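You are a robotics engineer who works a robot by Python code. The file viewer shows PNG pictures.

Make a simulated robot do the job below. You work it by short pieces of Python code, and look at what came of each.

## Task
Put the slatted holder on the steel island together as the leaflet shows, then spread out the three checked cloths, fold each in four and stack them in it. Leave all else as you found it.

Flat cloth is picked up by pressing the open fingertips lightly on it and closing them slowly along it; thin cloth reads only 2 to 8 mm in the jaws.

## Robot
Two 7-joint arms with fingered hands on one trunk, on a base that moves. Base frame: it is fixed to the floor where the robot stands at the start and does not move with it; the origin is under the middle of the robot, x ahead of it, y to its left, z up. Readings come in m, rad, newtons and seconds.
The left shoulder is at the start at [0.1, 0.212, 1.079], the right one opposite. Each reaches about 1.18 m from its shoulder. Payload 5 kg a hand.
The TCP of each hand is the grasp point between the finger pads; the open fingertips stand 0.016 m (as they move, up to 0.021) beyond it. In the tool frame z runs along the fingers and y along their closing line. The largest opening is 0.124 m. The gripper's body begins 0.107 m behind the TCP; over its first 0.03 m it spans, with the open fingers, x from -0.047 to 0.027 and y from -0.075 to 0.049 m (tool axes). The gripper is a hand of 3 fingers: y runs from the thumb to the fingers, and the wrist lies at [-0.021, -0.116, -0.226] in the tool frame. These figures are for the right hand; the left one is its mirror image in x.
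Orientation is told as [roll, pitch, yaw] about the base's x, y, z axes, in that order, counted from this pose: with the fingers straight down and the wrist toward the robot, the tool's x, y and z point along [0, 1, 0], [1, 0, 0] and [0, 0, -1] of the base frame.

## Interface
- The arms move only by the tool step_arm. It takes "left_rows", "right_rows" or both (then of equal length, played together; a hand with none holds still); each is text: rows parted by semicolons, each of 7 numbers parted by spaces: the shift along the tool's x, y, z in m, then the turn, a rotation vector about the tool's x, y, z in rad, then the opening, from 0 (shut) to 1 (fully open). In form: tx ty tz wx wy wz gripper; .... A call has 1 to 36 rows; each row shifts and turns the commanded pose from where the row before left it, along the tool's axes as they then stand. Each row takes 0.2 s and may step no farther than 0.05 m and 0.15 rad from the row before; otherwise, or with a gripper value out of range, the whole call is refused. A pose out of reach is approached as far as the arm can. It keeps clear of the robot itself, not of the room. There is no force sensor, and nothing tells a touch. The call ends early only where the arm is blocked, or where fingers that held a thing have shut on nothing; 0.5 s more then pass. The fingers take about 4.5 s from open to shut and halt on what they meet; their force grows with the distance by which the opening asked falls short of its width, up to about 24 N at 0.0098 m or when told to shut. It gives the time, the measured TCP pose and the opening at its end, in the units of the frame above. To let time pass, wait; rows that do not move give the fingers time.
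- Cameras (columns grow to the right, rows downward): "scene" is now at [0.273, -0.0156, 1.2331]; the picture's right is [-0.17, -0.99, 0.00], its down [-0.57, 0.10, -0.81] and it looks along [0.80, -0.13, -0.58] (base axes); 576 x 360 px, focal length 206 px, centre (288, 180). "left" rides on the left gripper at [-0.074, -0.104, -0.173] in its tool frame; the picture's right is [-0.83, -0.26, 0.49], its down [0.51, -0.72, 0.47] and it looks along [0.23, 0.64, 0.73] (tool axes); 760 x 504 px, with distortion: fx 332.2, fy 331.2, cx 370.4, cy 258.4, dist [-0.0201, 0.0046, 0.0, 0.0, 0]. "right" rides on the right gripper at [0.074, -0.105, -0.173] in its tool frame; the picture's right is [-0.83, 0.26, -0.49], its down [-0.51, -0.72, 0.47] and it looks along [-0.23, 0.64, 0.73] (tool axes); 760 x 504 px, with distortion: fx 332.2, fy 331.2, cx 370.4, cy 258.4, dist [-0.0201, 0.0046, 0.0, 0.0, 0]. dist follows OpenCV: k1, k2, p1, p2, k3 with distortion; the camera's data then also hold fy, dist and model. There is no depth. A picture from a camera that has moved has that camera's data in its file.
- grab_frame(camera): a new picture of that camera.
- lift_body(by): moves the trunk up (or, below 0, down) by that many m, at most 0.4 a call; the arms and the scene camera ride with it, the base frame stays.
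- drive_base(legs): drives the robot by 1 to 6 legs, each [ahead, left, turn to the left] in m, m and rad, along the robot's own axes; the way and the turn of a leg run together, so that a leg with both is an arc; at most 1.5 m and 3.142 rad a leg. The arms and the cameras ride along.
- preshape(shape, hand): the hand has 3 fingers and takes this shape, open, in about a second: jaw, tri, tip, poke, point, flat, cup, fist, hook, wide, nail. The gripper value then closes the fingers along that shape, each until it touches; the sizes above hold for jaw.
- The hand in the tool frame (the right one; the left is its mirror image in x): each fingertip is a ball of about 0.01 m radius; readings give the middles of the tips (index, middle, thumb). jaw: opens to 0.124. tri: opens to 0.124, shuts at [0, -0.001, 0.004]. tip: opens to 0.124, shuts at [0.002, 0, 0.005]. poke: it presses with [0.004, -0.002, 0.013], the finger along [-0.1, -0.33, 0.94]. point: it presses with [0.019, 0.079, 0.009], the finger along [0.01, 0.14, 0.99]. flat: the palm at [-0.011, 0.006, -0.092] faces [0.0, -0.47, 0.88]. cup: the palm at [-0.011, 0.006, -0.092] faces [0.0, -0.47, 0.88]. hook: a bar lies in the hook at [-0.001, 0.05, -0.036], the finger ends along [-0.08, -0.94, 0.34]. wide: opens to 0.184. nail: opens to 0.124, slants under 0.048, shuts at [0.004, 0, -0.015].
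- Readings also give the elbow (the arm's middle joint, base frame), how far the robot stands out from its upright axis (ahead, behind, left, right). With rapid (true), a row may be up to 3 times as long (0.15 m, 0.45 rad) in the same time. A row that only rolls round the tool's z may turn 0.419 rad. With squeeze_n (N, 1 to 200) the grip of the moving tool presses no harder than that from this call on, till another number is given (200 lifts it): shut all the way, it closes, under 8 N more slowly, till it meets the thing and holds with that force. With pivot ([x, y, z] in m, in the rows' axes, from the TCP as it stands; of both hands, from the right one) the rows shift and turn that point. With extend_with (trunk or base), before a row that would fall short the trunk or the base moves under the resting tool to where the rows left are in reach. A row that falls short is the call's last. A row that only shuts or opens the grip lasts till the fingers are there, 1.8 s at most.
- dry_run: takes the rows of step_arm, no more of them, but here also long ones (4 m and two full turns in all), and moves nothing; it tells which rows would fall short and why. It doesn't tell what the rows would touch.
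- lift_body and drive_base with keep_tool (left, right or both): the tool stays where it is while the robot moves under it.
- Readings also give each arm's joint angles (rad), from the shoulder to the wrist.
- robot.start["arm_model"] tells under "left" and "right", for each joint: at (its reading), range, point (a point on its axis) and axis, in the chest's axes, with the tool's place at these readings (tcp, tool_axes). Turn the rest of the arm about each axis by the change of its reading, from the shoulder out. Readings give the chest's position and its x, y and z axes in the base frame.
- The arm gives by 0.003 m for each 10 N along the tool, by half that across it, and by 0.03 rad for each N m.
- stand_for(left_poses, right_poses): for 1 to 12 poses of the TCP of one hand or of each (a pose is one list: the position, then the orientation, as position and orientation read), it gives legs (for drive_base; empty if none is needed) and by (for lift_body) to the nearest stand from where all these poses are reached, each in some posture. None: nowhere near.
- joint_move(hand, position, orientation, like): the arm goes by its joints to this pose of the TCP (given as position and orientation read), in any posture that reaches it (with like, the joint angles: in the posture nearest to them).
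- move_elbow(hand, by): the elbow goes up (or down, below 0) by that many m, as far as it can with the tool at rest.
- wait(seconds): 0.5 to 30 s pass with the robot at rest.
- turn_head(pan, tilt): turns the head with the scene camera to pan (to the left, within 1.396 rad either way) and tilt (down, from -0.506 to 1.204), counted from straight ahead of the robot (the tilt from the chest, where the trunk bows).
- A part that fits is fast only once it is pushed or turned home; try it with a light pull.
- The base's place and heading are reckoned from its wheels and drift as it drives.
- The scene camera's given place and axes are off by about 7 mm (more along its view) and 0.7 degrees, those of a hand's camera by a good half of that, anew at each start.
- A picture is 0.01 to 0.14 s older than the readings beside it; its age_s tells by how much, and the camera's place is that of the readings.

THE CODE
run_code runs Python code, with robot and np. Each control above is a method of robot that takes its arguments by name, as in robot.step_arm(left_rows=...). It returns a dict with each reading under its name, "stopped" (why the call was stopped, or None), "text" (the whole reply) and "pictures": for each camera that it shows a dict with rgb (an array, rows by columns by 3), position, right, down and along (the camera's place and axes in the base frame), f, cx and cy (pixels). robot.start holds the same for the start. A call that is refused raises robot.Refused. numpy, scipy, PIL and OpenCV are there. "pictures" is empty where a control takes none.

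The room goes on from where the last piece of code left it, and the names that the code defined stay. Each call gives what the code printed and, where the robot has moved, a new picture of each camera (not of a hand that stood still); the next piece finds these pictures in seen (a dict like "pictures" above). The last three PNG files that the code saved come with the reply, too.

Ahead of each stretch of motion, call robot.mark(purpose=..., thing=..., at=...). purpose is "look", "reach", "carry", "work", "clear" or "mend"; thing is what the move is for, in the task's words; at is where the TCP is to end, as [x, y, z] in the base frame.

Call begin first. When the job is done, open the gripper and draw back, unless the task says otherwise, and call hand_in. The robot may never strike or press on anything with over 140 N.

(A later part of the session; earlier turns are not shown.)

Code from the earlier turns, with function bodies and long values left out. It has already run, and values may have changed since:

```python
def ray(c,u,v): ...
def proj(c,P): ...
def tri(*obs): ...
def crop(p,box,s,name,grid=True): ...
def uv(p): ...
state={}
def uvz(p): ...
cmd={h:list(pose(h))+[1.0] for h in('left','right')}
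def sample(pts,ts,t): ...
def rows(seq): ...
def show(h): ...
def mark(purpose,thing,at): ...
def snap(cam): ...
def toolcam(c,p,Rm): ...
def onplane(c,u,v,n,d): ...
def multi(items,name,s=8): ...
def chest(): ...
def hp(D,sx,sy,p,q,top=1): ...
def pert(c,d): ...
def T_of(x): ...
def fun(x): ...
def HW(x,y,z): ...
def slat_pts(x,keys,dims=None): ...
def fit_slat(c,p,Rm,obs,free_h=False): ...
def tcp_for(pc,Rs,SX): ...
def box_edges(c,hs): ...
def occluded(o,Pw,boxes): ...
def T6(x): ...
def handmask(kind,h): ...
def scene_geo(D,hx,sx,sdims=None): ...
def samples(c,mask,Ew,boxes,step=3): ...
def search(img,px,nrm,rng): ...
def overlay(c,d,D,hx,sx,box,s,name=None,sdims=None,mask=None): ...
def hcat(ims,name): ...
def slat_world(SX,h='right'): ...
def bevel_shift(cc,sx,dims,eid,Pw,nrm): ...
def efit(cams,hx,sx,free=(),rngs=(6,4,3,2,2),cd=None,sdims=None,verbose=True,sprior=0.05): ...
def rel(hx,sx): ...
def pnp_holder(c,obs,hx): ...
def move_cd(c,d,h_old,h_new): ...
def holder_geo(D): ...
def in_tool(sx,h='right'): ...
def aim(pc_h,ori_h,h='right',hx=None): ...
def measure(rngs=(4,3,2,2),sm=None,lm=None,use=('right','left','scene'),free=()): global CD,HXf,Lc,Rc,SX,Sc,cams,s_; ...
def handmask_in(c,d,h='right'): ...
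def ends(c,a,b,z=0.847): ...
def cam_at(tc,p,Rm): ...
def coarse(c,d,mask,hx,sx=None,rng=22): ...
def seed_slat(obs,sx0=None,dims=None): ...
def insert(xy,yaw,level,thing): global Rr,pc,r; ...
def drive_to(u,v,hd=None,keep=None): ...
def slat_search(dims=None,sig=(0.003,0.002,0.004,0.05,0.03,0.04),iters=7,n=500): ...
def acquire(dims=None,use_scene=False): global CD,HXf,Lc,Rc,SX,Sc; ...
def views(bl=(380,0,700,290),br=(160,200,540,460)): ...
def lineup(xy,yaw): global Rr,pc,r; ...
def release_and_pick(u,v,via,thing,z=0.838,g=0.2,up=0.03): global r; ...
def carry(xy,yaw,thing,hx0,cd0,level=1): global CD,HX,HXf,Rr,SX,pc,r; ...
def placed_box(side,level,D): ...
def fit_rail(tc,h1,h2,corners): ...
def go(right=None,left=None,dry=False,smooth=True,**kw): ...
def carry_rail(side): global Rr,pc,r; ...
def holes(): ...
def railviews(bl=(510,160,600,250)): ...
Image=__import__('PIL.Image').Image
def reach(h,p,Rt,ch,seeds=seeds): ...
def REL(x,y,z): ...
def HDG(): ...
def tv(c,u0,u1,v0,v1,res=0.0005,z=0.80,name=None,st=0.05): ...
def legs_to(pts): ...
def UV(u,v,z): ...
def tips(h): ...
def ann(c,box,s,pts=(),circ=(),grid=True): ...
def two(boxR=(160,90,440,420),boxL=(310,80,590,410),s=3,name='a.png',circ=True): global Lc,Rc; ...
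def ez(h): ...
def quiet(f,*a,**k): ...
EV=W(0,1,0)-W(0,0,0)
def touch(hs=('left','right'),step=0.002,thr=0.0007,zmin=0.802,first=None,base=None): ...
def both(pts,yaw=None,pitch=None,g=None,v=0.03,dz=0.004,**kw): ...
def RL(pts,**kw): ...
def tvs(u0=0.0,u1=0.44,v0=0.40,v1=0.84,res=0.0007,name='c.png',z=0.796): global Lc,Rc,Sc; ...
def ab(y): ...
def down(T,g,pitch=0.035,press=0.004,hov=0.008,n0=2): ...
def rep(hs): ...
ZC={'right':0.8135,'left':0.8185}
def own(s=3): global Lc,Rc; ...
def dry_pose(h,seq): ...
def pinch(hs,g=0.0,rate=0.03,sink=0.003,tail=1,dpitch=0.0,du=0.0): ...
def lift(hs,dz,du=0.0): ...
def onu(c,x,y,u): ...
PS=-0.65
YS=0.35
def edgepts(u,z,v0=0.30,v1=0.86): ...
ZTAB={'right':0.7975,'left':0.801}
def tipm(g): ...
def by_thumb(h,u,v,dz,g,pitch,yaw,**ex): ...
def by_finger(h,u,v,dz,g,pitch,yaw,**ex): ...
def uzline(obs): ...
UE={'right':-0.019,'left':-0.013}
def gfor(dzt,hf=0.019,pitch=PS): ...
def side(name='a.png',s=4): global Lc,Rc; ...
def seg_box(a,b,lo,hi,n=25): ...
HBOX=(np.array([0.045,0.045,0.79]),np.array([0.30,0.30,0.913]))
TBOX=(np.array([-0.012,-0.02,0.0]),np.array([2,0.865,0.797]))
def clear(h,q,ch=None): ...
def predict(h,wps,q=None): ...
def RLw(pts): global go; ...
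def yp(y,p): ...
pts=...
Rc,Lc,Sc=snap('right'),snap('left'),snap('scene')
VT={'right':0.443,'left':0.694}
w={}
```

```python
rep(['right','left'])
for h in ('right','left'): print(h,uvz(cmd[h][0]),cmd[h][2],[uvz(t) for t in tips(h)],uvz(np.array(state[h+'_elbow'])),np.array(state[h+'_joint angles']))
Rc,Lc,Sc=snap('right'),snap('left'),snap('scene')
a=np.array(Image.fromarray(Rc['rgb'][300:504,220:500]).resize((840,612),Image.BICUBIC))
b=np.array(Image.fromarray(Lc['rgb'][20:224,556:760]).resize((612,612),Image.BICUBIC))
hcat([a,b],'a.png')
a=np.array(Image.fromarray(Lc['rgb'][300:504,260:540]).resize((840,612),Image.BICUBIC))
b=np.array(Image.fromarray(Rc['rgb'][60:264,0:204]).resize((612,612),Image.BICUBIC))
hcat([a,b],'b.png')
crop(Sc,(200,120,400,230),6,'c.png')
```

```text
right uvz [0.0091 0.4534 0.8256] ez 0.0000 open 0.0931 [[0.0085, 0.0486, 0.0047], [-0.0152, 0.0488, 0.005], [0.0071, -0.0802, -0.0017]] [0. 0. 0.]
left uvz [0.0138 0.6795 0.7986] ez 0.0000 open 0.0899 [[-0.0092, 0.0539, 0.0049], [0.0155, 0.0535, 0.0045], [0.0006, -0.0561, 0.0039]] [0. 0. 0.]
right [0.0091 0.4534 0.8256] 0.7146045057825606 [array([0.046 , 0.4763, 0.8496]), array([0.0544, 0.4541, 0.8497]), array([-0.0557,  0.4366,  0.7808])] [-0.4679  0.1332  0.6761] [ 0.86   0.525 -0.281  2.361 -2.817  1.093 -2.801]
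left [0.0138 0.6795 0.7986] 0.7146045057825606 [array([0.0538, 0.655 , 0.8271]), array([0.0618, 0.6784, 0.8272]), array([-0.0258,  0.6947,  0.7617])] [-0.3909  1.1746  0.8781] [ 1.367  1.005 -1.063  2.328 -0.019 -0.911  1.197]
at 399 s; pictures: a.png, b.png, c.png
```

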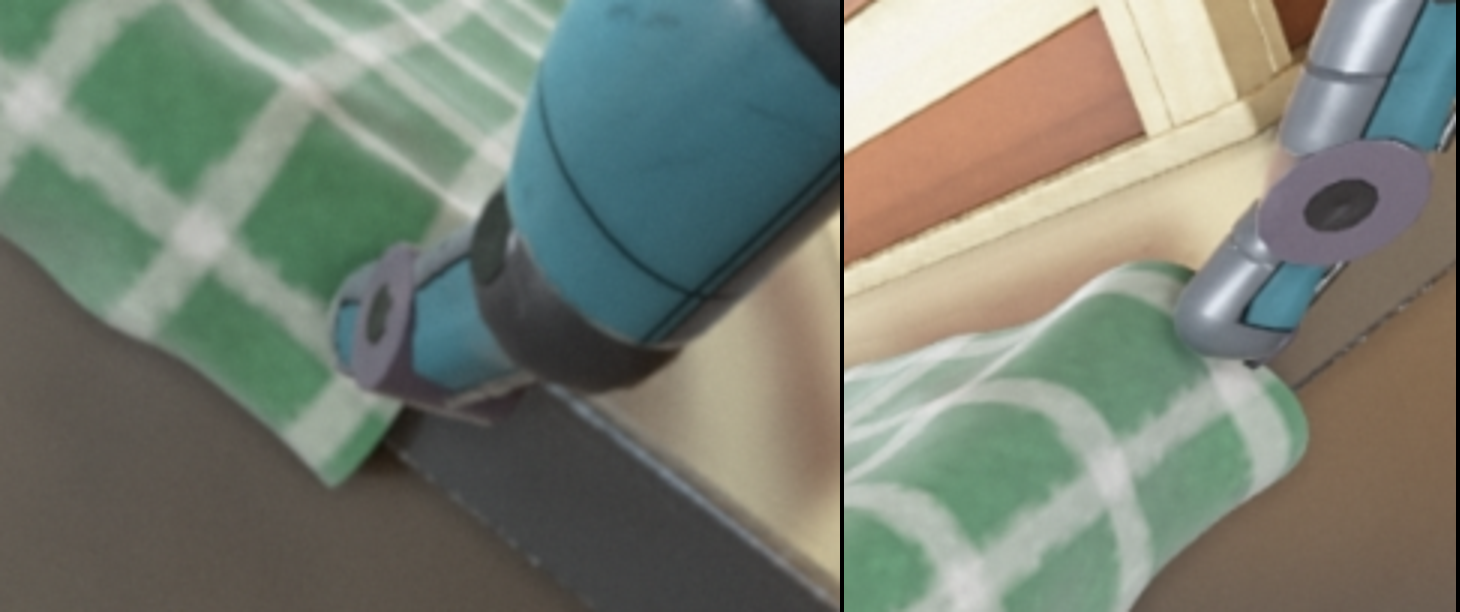

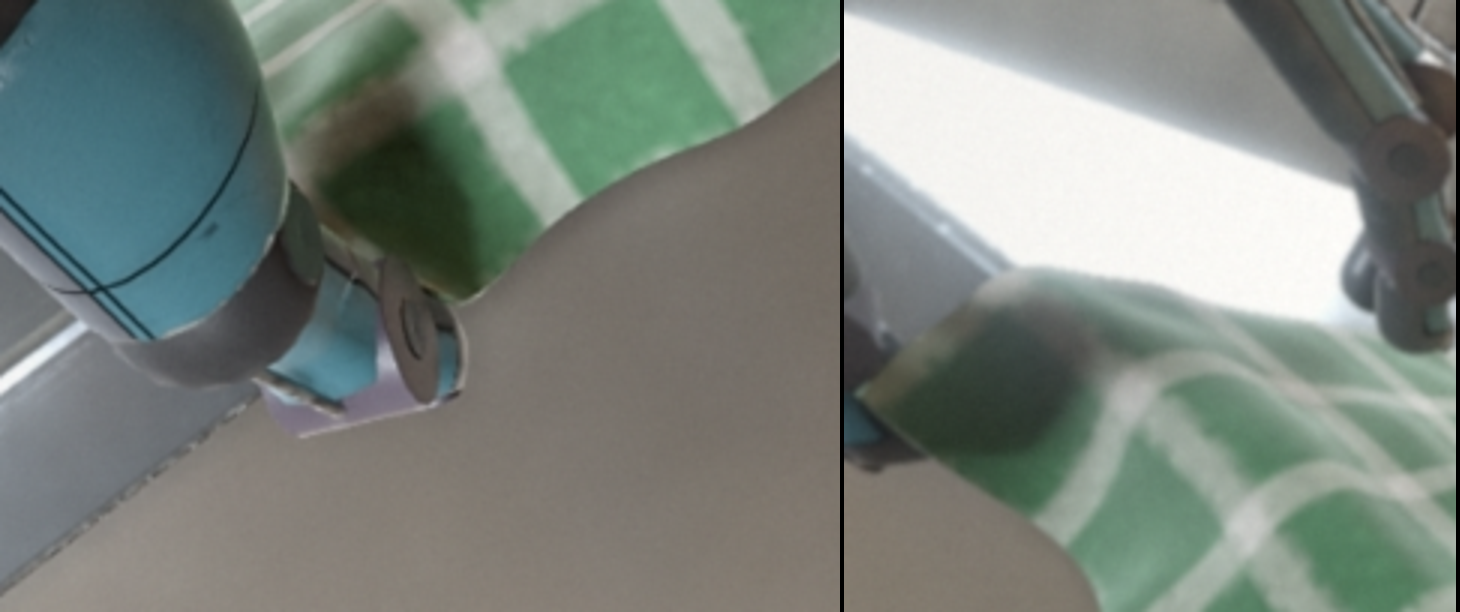

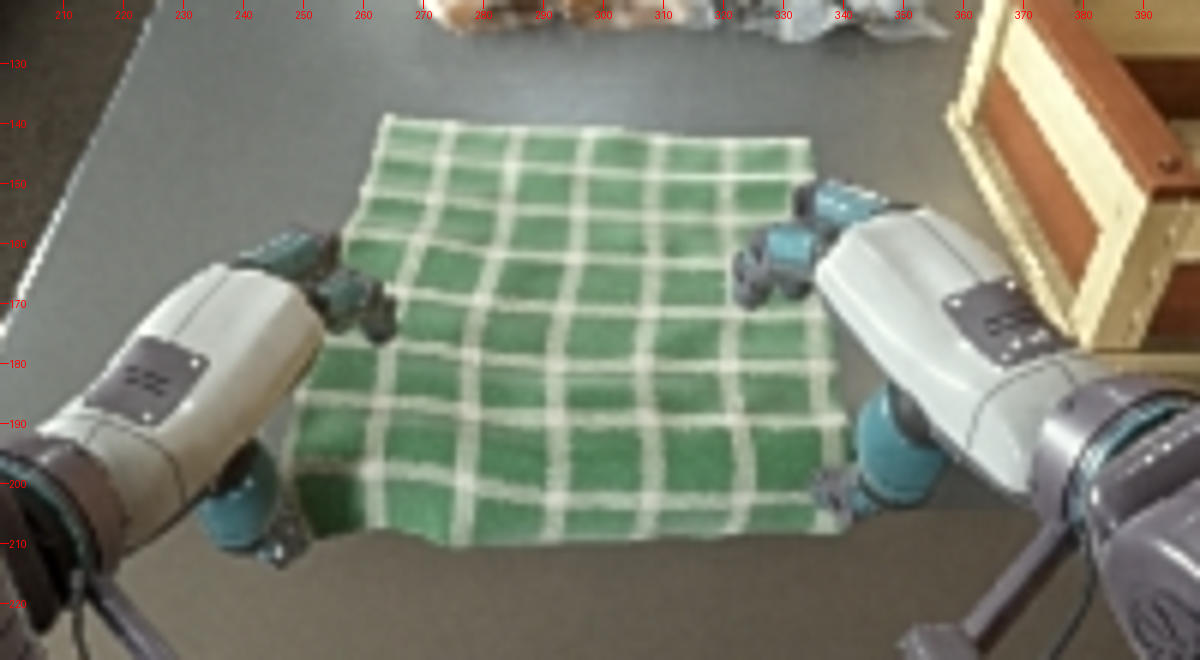

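```python
r_=robot.grab_frame(camera='right'); print(r_.keys()); print(r_['text'][:1500])
for h in ('right','left'):
    T=tips(h); print(h,proj(Rc,T).round(),proj(Lc,T).round())
```

```text
dict_keys(['stopped', 'text', 'taken', 'pictures'])
taken
right [[376. 271.]
 [402. 286.]
 [321. 463.]] [[533. 110.]
 [546.  99.]
 [772. 123.]]
left [[193. 165.]
 [180. 152.]
 [ 21. 197.]] [[362. 264.]
 [336. 280.]
 [396. 418.]]
at 399 s; pictures: none, as the robot has not moved
```

```python
crop(Rc,(220,330,440,504),5,'a.png'); crop(Lc,(600,60,760,240),5,'b.png'); crop(Lc,(300,290,540,460),5,'c.png')
```

```text
at 399 s; pictures: a.png, b.png, c.png
```

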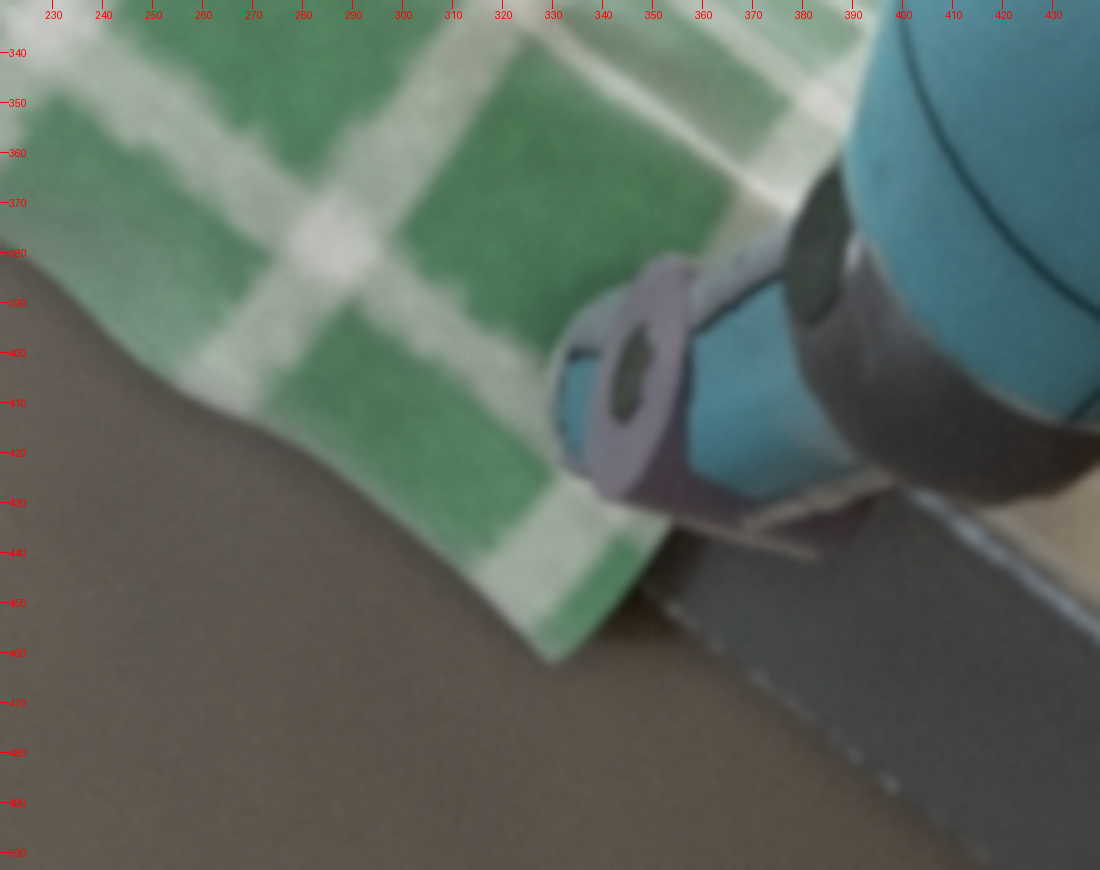

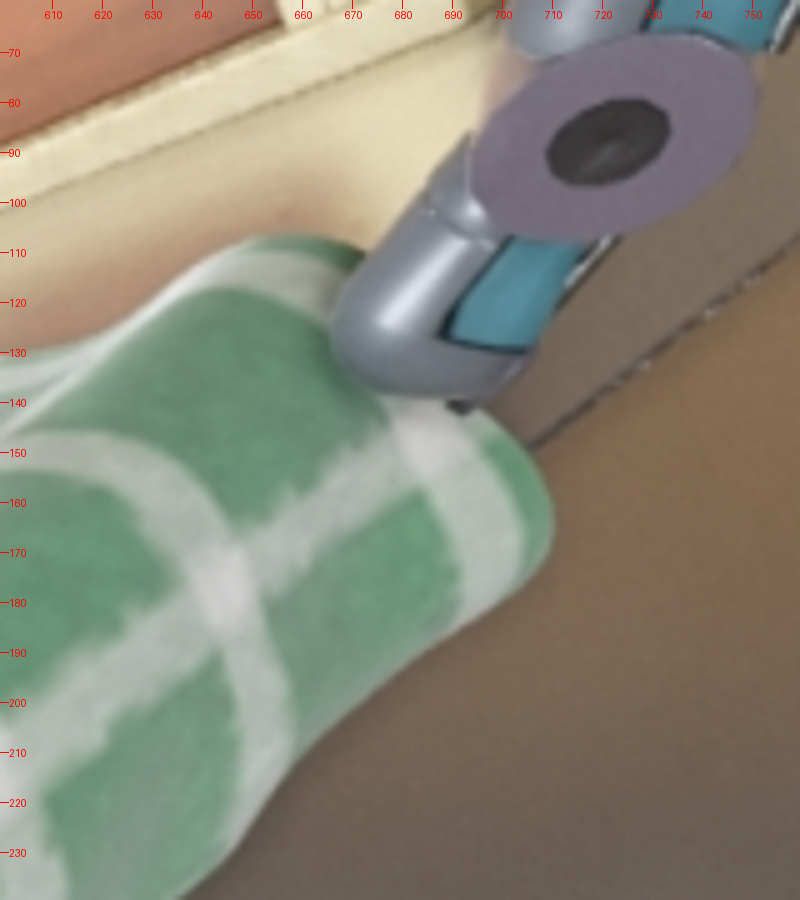

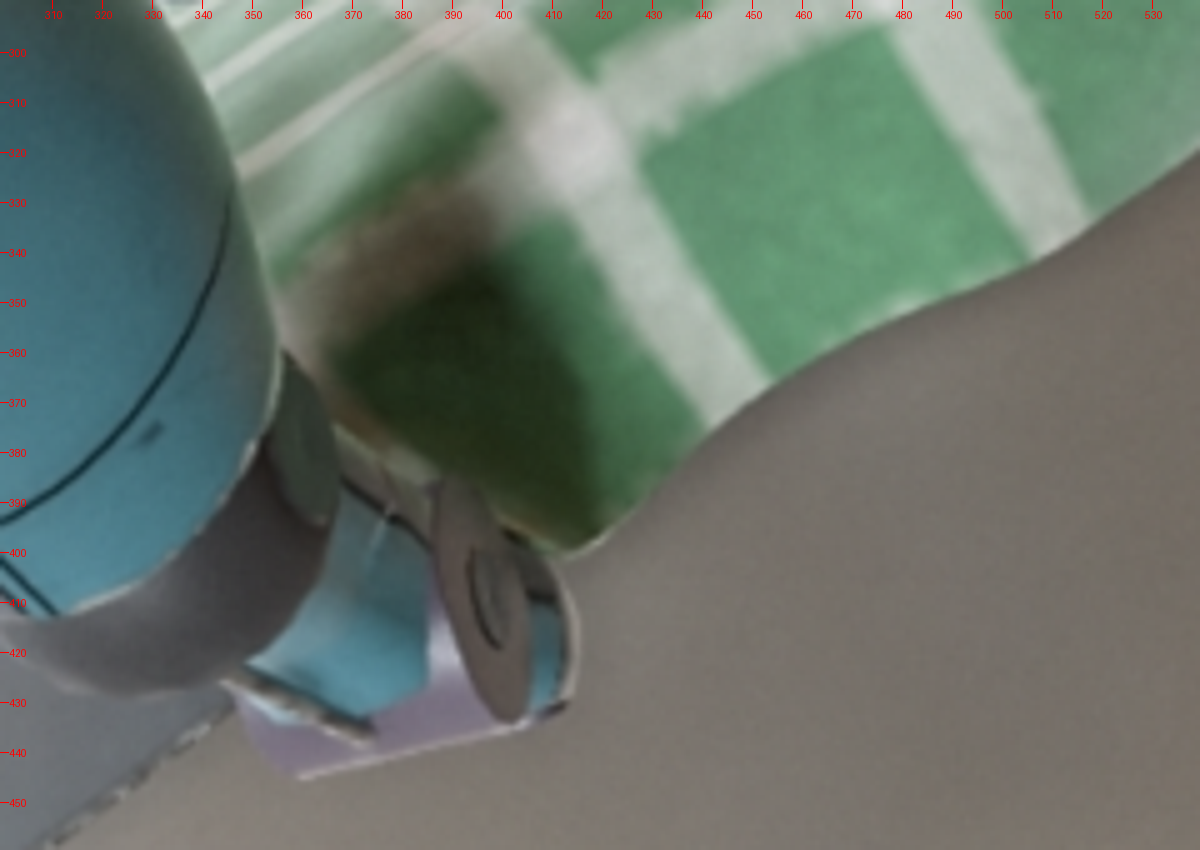

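```python
for nm,(a,b) in dict(corner=((330,462),(708,175)),cross=((287,379),(645,176)),edge1=((262,410),(655,218)),thumb=((347,405),(686,120))).items():
    P,e=tri((Rc,*a),(Lc,*b)); print(nm,uvz(P),e)
crop(Rc,(0,130,240,380),4,'a.png'); crop(Lc,(380,190,660,420),4,'b.png')
```

```text
corner [-0.0123  0.426   0.7478] [0.0015, 0.0015]
cross [-0.017   0.4779  0.7788] [0.0019, 0.0019]
edge1 [-0.0135  0.4799  0.7476] [0.0023, 0.0023]
thumb [-0.0234  0.4408  0.7951] [0.0022, 0.0022]
at 399 s; pictures: a.png, b.png
```

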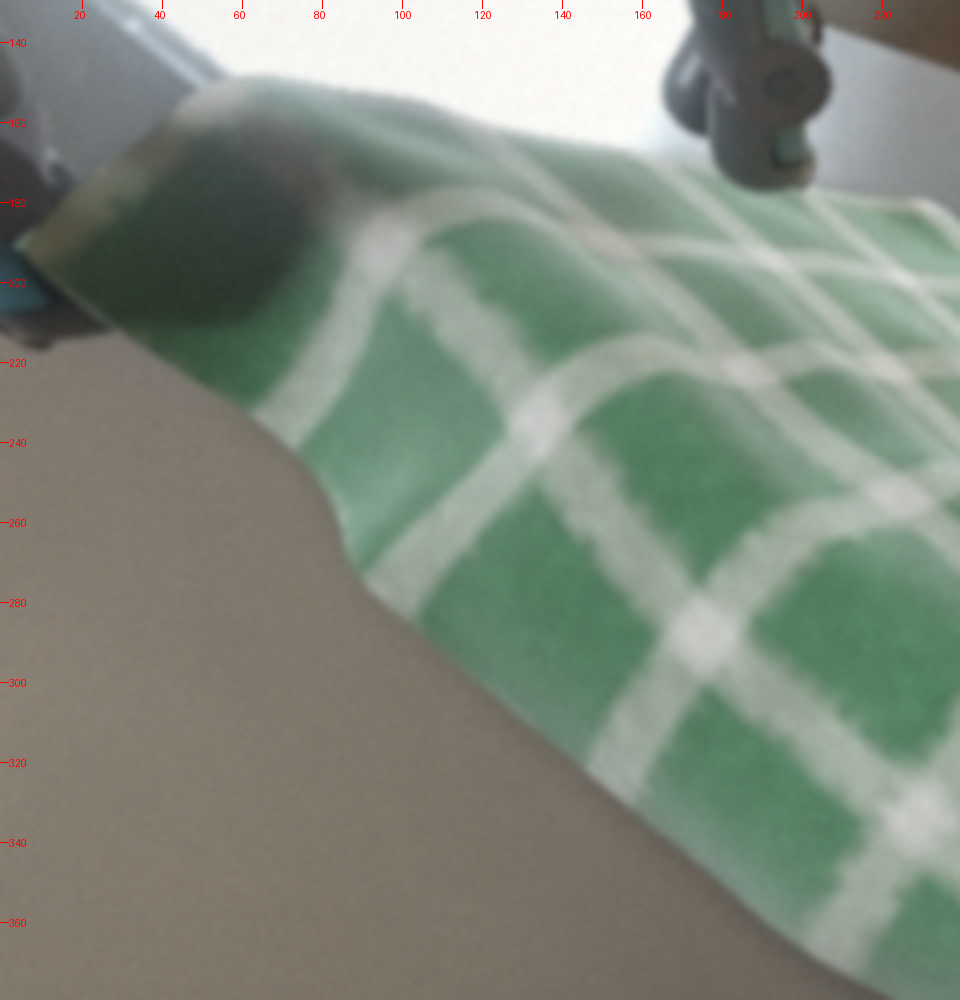

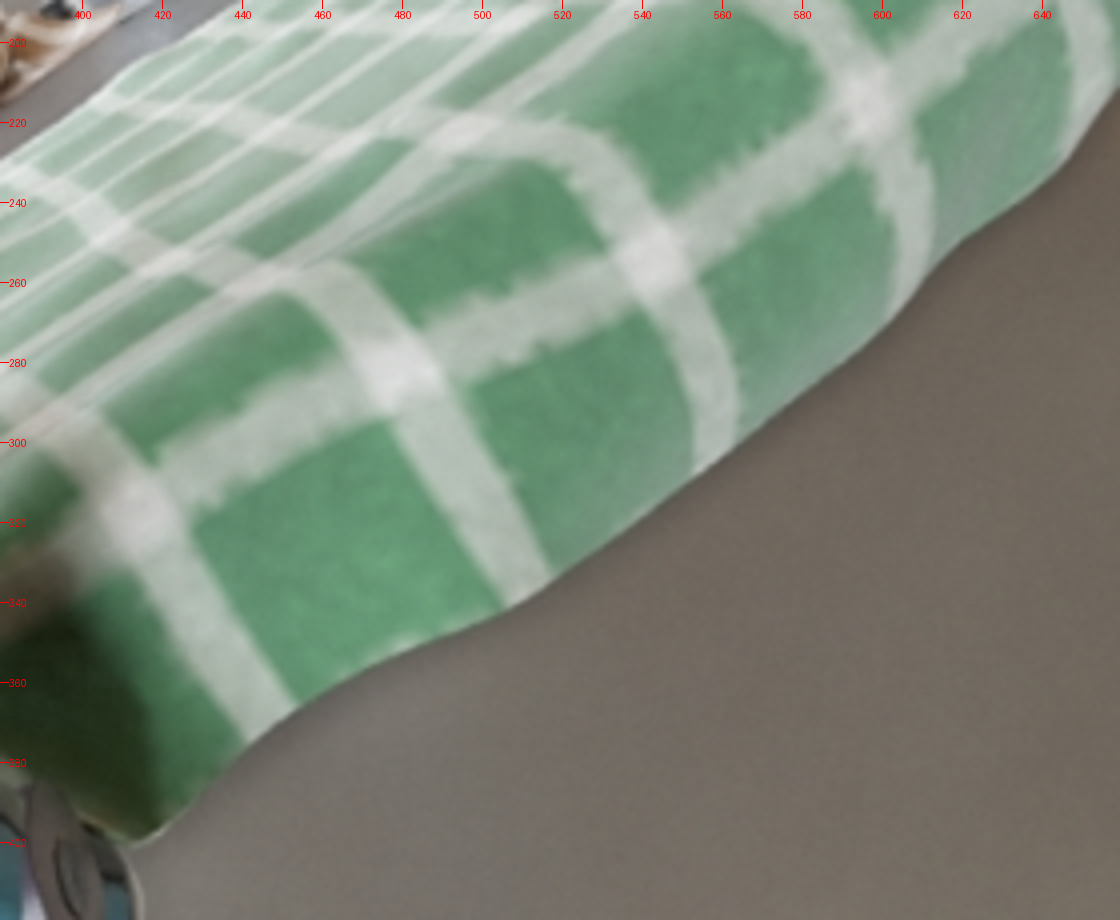

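```python
for nm,(a,b) in dict(corner=((5,190),(412,401)),cross=((95,192),(414,318)),edge1=((68,237),(447,371)),cross2=((134,235),(482,283)),edge2=((97,281),(510,339))).items():
    P,e=tri((Rc,*a),(Lc,*b)); print(nm,uvz(P),e)
h='right'; g0=0.63; ue=UE[h]
wr=[by_finger(h,0.023,0.474,0.03,g0,PS,YS,n=3),by_finger(h,0.022,0.474,0.0085,g0,PS,YS,n=3),by_finger(h,0.047,0.474,0.0085,g0,PS,YS,n=6)]
for x in wr: print(uvz(x['p']), uvz(x['p']+x['R']@tipm(g0)[1]))
predict(h,wr); go(right=wr,dry=True)
tv(Sc,-0.06,0.36,0.38,0.78,0.0005,z=0.798,name='a.png');
```

```text
corner [-0.0442  0.6812  0.7754] [0.001, 0.001]
cross [-0.0166  0.6537  0.7963] [0.0021, 0.0021]
edge1 [-0.019   0.6555  0.7584] [0.0021, 0.0021]
cross2 [-0.0206  0.6105  0.7913] [0.0011, 0.0011]
edge2 [-0.0253  0.6149  0.753 ] [0.0026, 0.0026]
[-0.0163  0.4597  0.802 ] [-0.0514  0.4468  0.7698]
[-0.0173  0.4597  0.7805] [-0.0524  0.4468  0.7483]
[0.0077 0.4597 0.7805] [-0.0274  0.4468  0.7483]
right pred clear holder/table [0.161 0.109] end elbow [-0.521   0.1965  0.6329] q [ 0.7192  0.3727 -0.2023  2.3231 -2.8392  0.9788 -2.982 ] e 0.0001
12 every row is in reach
at 399 s; pictures: scene, right, a.png
```

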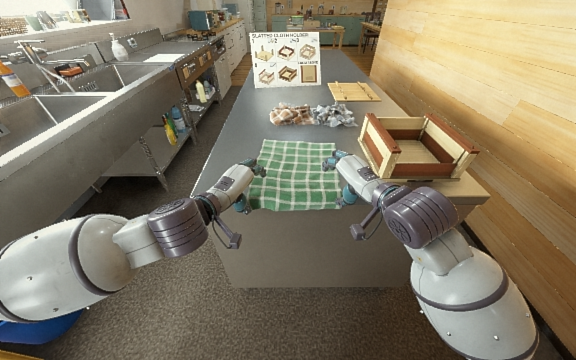

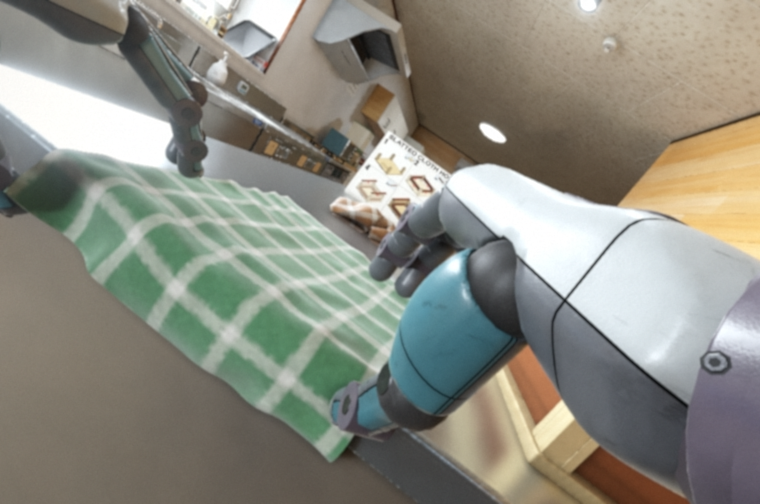

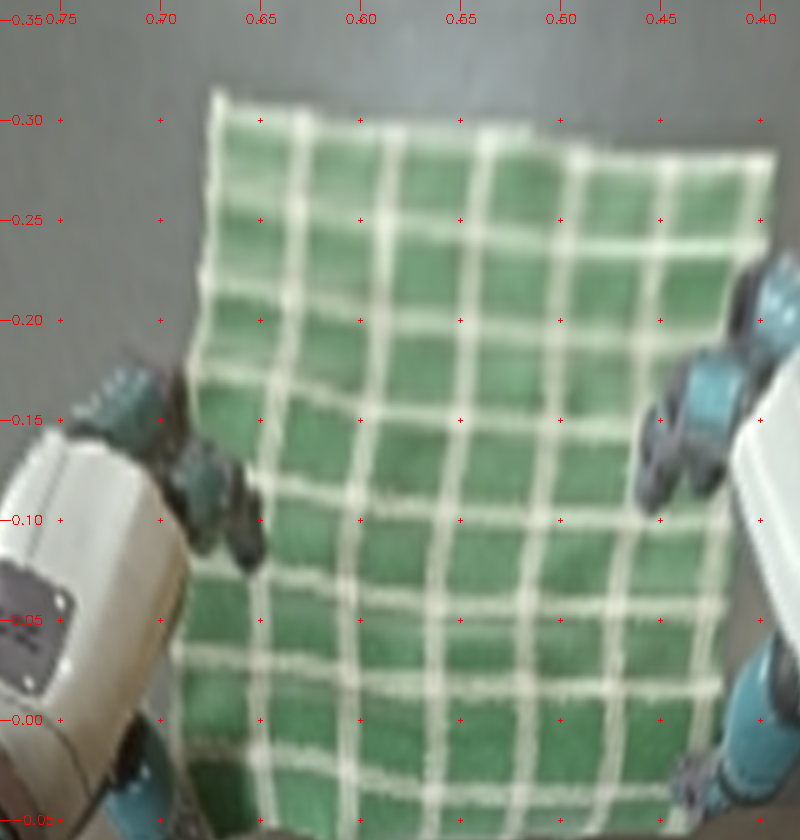

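```python
wr=[by_finger('right',0.023,0.474,0.028,g0,PS,YS,n=4),by_finger('right',0.022,0.474,0.0085,g0,PS,YS,n=3),by_finger('right',0.049,0.474,0.0085,g0,PS,YS,n=6)]
wl=[dict(n=7),by_thumb('left',UE['left']-0.0135,0.688,-0.043,0.7146,PS,YS,n=2),by_thumb('left',UE['left']-0.0135,0.674,-0.043,0.7146,PS,YS,n=4)]
mark('reach','green checked cloth',wr[-1]['p'])
quiet(go,right=wr,left=wl,smooth=False); rep(['right','left'])
def look2():
    global Rc,Lc,Sc
    Rc,Lc,Sc=snap('right'),snap('left'),snap('scene')
    f=lambda c,b,s: ann(c,b,s)
    hcat([f(Rc,(220,250,500,490),3),f(Lc,(520,30,760,270),3)],'a.png')
    hcat([f(Lc,(260,250,540,490),3),f(Rc,(0,60,240,300),3)],'b.png')
    crop(Sc,(200,120,400,230),6,'c.png')
    for h in ('right','left'): print(h,[uvz(t) for t in tips(h)])
look2()
```

```text
right uvz [0.0069 0.4612 0.784 ] ez 0.0035 open 0.0774 [[0.0085, 0.0486, 0.0047], [-0.0152, 0.0488, 0.005], [-0.0001, -0.0491, 0.003]] [-0.024   0.0014  0.0008]
left uvz [0.0096 0.6604 0.7949] ez 0.0016 open 0.0904 [[-0.0092, 0.0539, 0.0049], [0.0155, 0.0535, 0.0045], [0.0011, -0.0545, 0.0042]] [0.001  0.0006 0.0032]
right [array([0.0425, 0.4832, 0.8107]), array([0.0509, 0.461 , 0.8105]), array([-0.0273,  0.4486,  0.751 ])]
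left [array([0.0495, 0.6359, 0.8236]), array([0.0575, 0.6593, 0.8237]), array([-0.0284,  0.6756,  0.7586])]
at 402 s; pictures: scene, right, left, a.png, b.png, c.png
```

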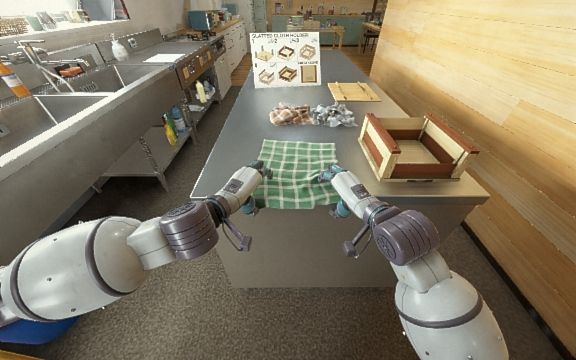

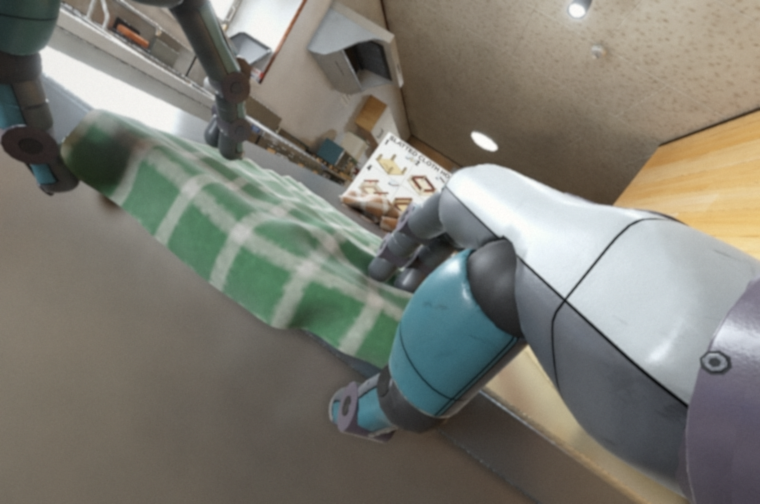

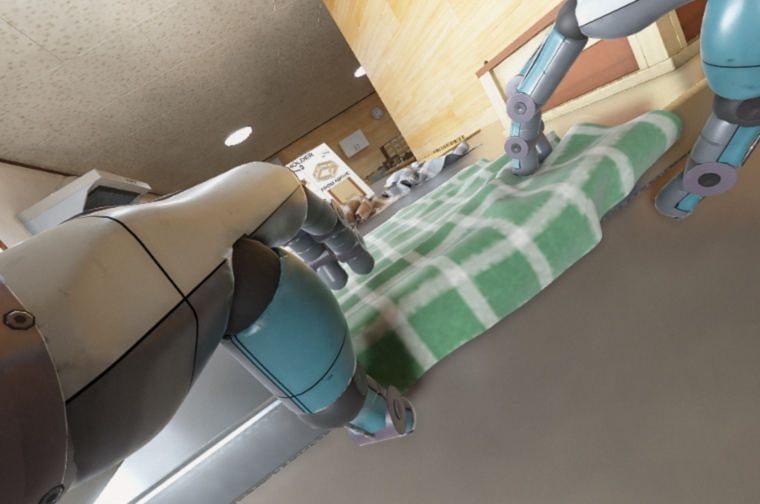

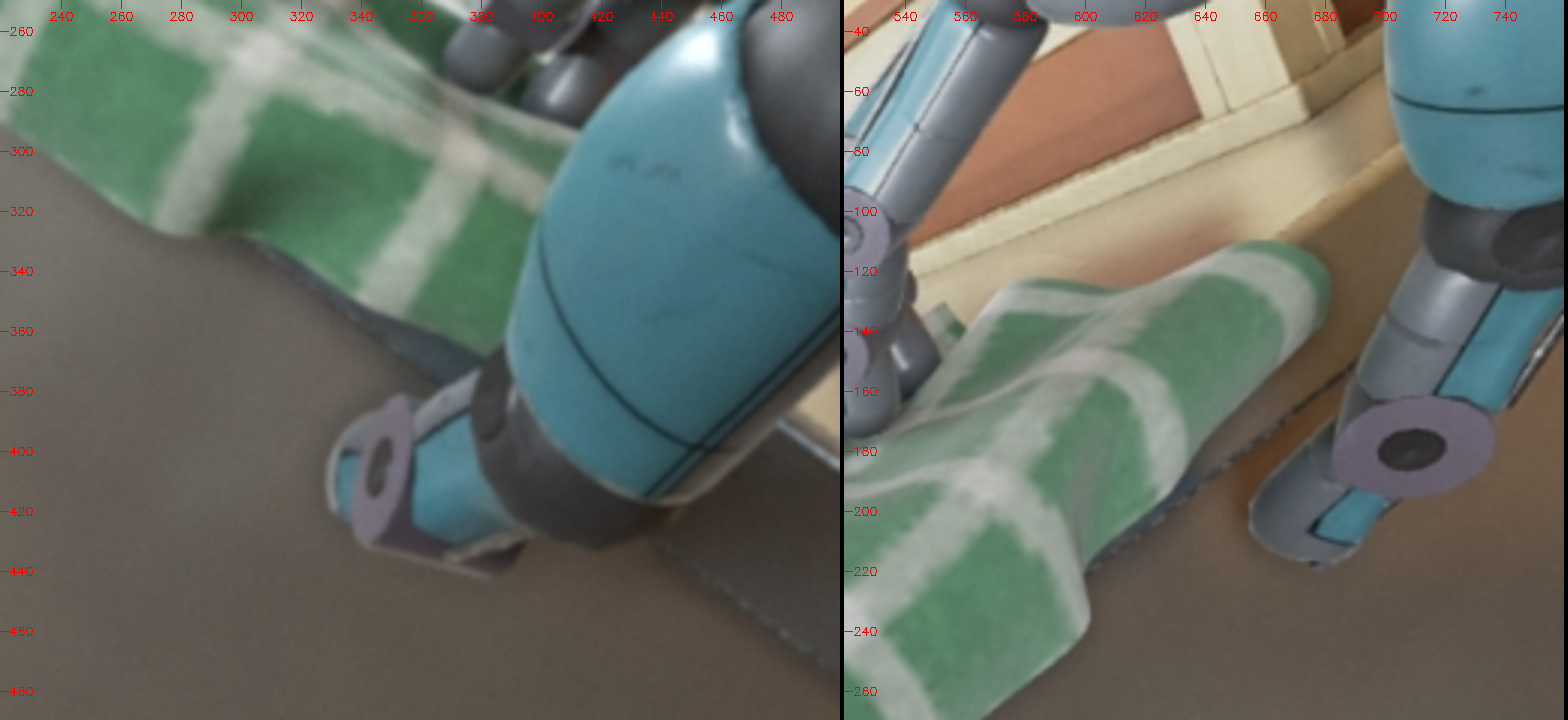

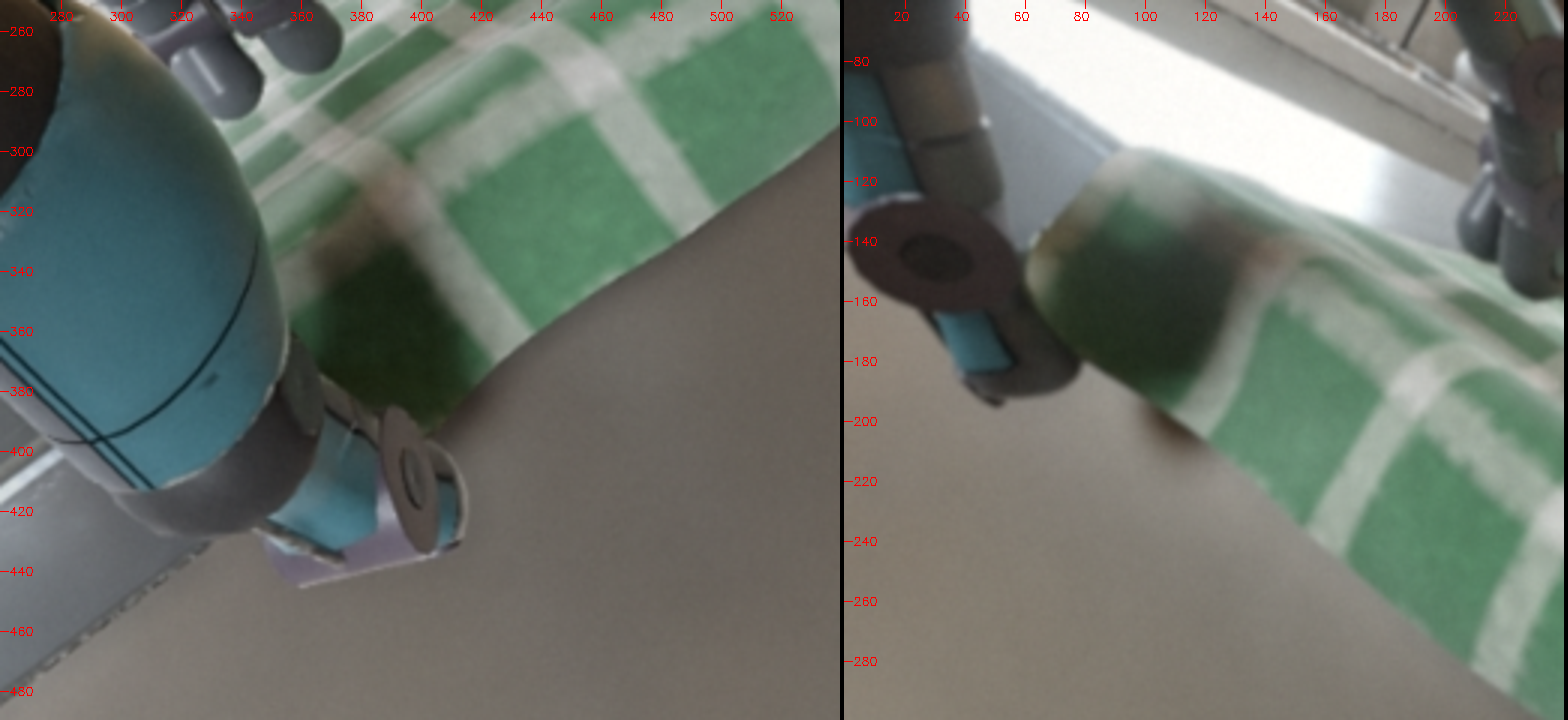

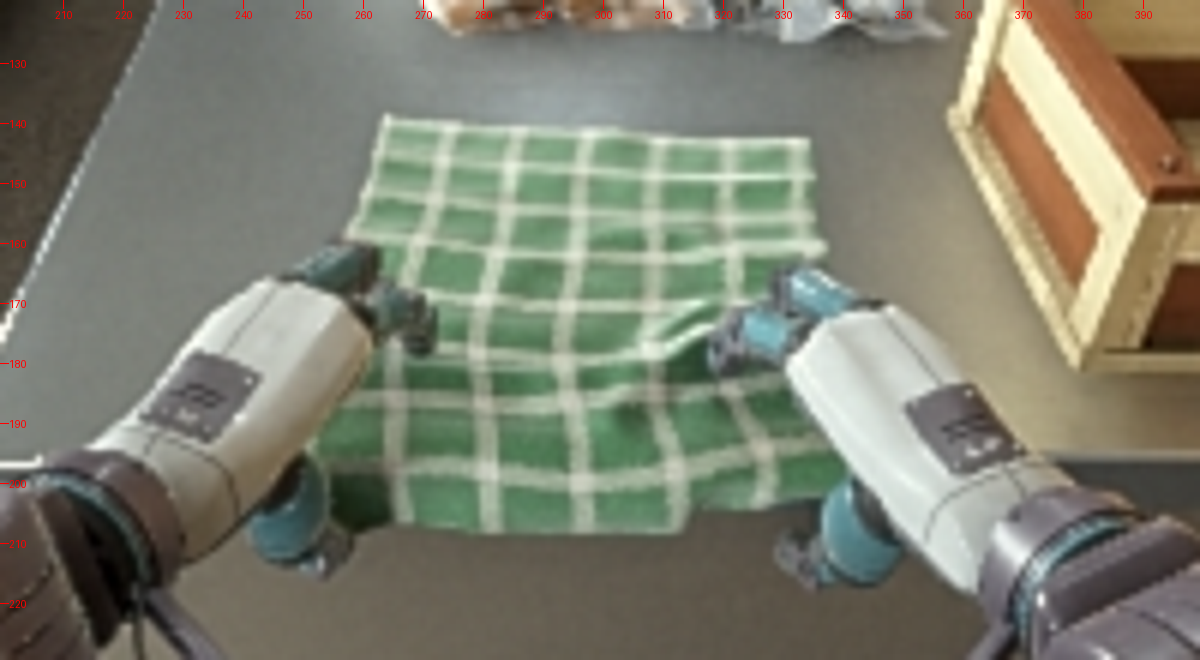

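```python
for nm,(a,b) in dict(s2end=((347,354),(631,188)),s3end=((279,328),(601,238)),s2cross=((372,302),(600,170)),Ls1end=((117,204),(431,365)),Ls2end=((160,243),(492,323))).items():
    P,e=tri((Rc,*a),(Lc,*b)); print(nm,uvz(P),e)
# table edges
print(uzline([(Rc,440,430),(Rc,495,472),(Lc,680,177),(Lc,640,200)]))
print(uzline([(Rc,480,392),(Rc,498,405),(Lc,700,84),(Lc,670,104)]))
for v_ in (0.43,0.44): 
    o,d=ray(Lc,672,142); t=(v_-uv(o)[1])/(d@EV); print(uvz(o+t*d))
```

```text
s2end [-0.0114  0.4652  0.7688] [0.0017, 0.0017]
s3end [-0.0173  0.5069  0.7583] [0.0009, 0.0009]
s2cross [-0.001   0.4716  0.7944] [0.0044, 0.0044]
Ls1end [-0.0153  0.642   0.7592] [0.0019, 0.0019]
Ls2end [-0.0201  0.5981  0.7588] [0.0023, 0.0023]
(array([-0.0576,  0.786 ]), array([-0.0001,  0.0004,  0.0014, -0.0018]))
(array([0.0683, 0.77  ]), array([-0.    ,  0.0001,  0.0009, -0.001 ]))
[-0.0175  0.43    0.782 ]
[-0.0252  0.44    0.7859]
at 402 s; pictures: none, as the robot has not moved
```

```python
VT={'right':0.447,'left':0.673}
w={}
for h in ('right','left'):
    ut=UE[h]-0.0125
    w[h]=[by_thumb(h,ut-0.001,VT[h],-0.038,gfor(-0.038,0.022),PS,YS,n=2)]+[by_thumb(h,ut,VT[h],dz,gfor(dz,0.026),PS,YS,n=3) for dz in(-0.027,-0.016)]
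    print([round(x['g'],2) for x in w[h]])
mark('reach','green checked cloth',w['right'][-1]['p'])
quiet(go,**w); rep(w); look2()
```

```text
[np.float64(0.66), np.float64(0.57), np.float64(0.42)]
[np.float64(0.66), np.float64(0.57), np.float64(0.42)]
right uvz [0.0009 0.4571 0.8083] ez 0.0025 open 0.0547 [[0.0081, 0.0369, 0.0044], [-0.0155, 0.0375, 0.0054], [0.0008, -0.0371, 0.0044]] [-0.018  0.004 -0.   ]
left uvz [-0.0034  0.6647  0.8107] ez 0.0014 open 0.0495 [[-0.0086, 0.0321, 0.005], [0.0153, 0.0353, 0.0047], [0.0001, -0.0334, 0.0028]] [0.001  0.0008 0.0016]
right [array([0.0279, 0.4756, 0.8277]), array([0.0371, 0.4538, 0.8272]), array([-0.0242,  0.4488,  0.7819])]
left [array([0.0205, 0.6467, 0.8261]), array([0.0309, 0.6684, 0.8283]), array([-0.0267,  0.6734,  0.7883])]
at 404 s; pictures: scene, right, left, a.png, b.png, c.png
```

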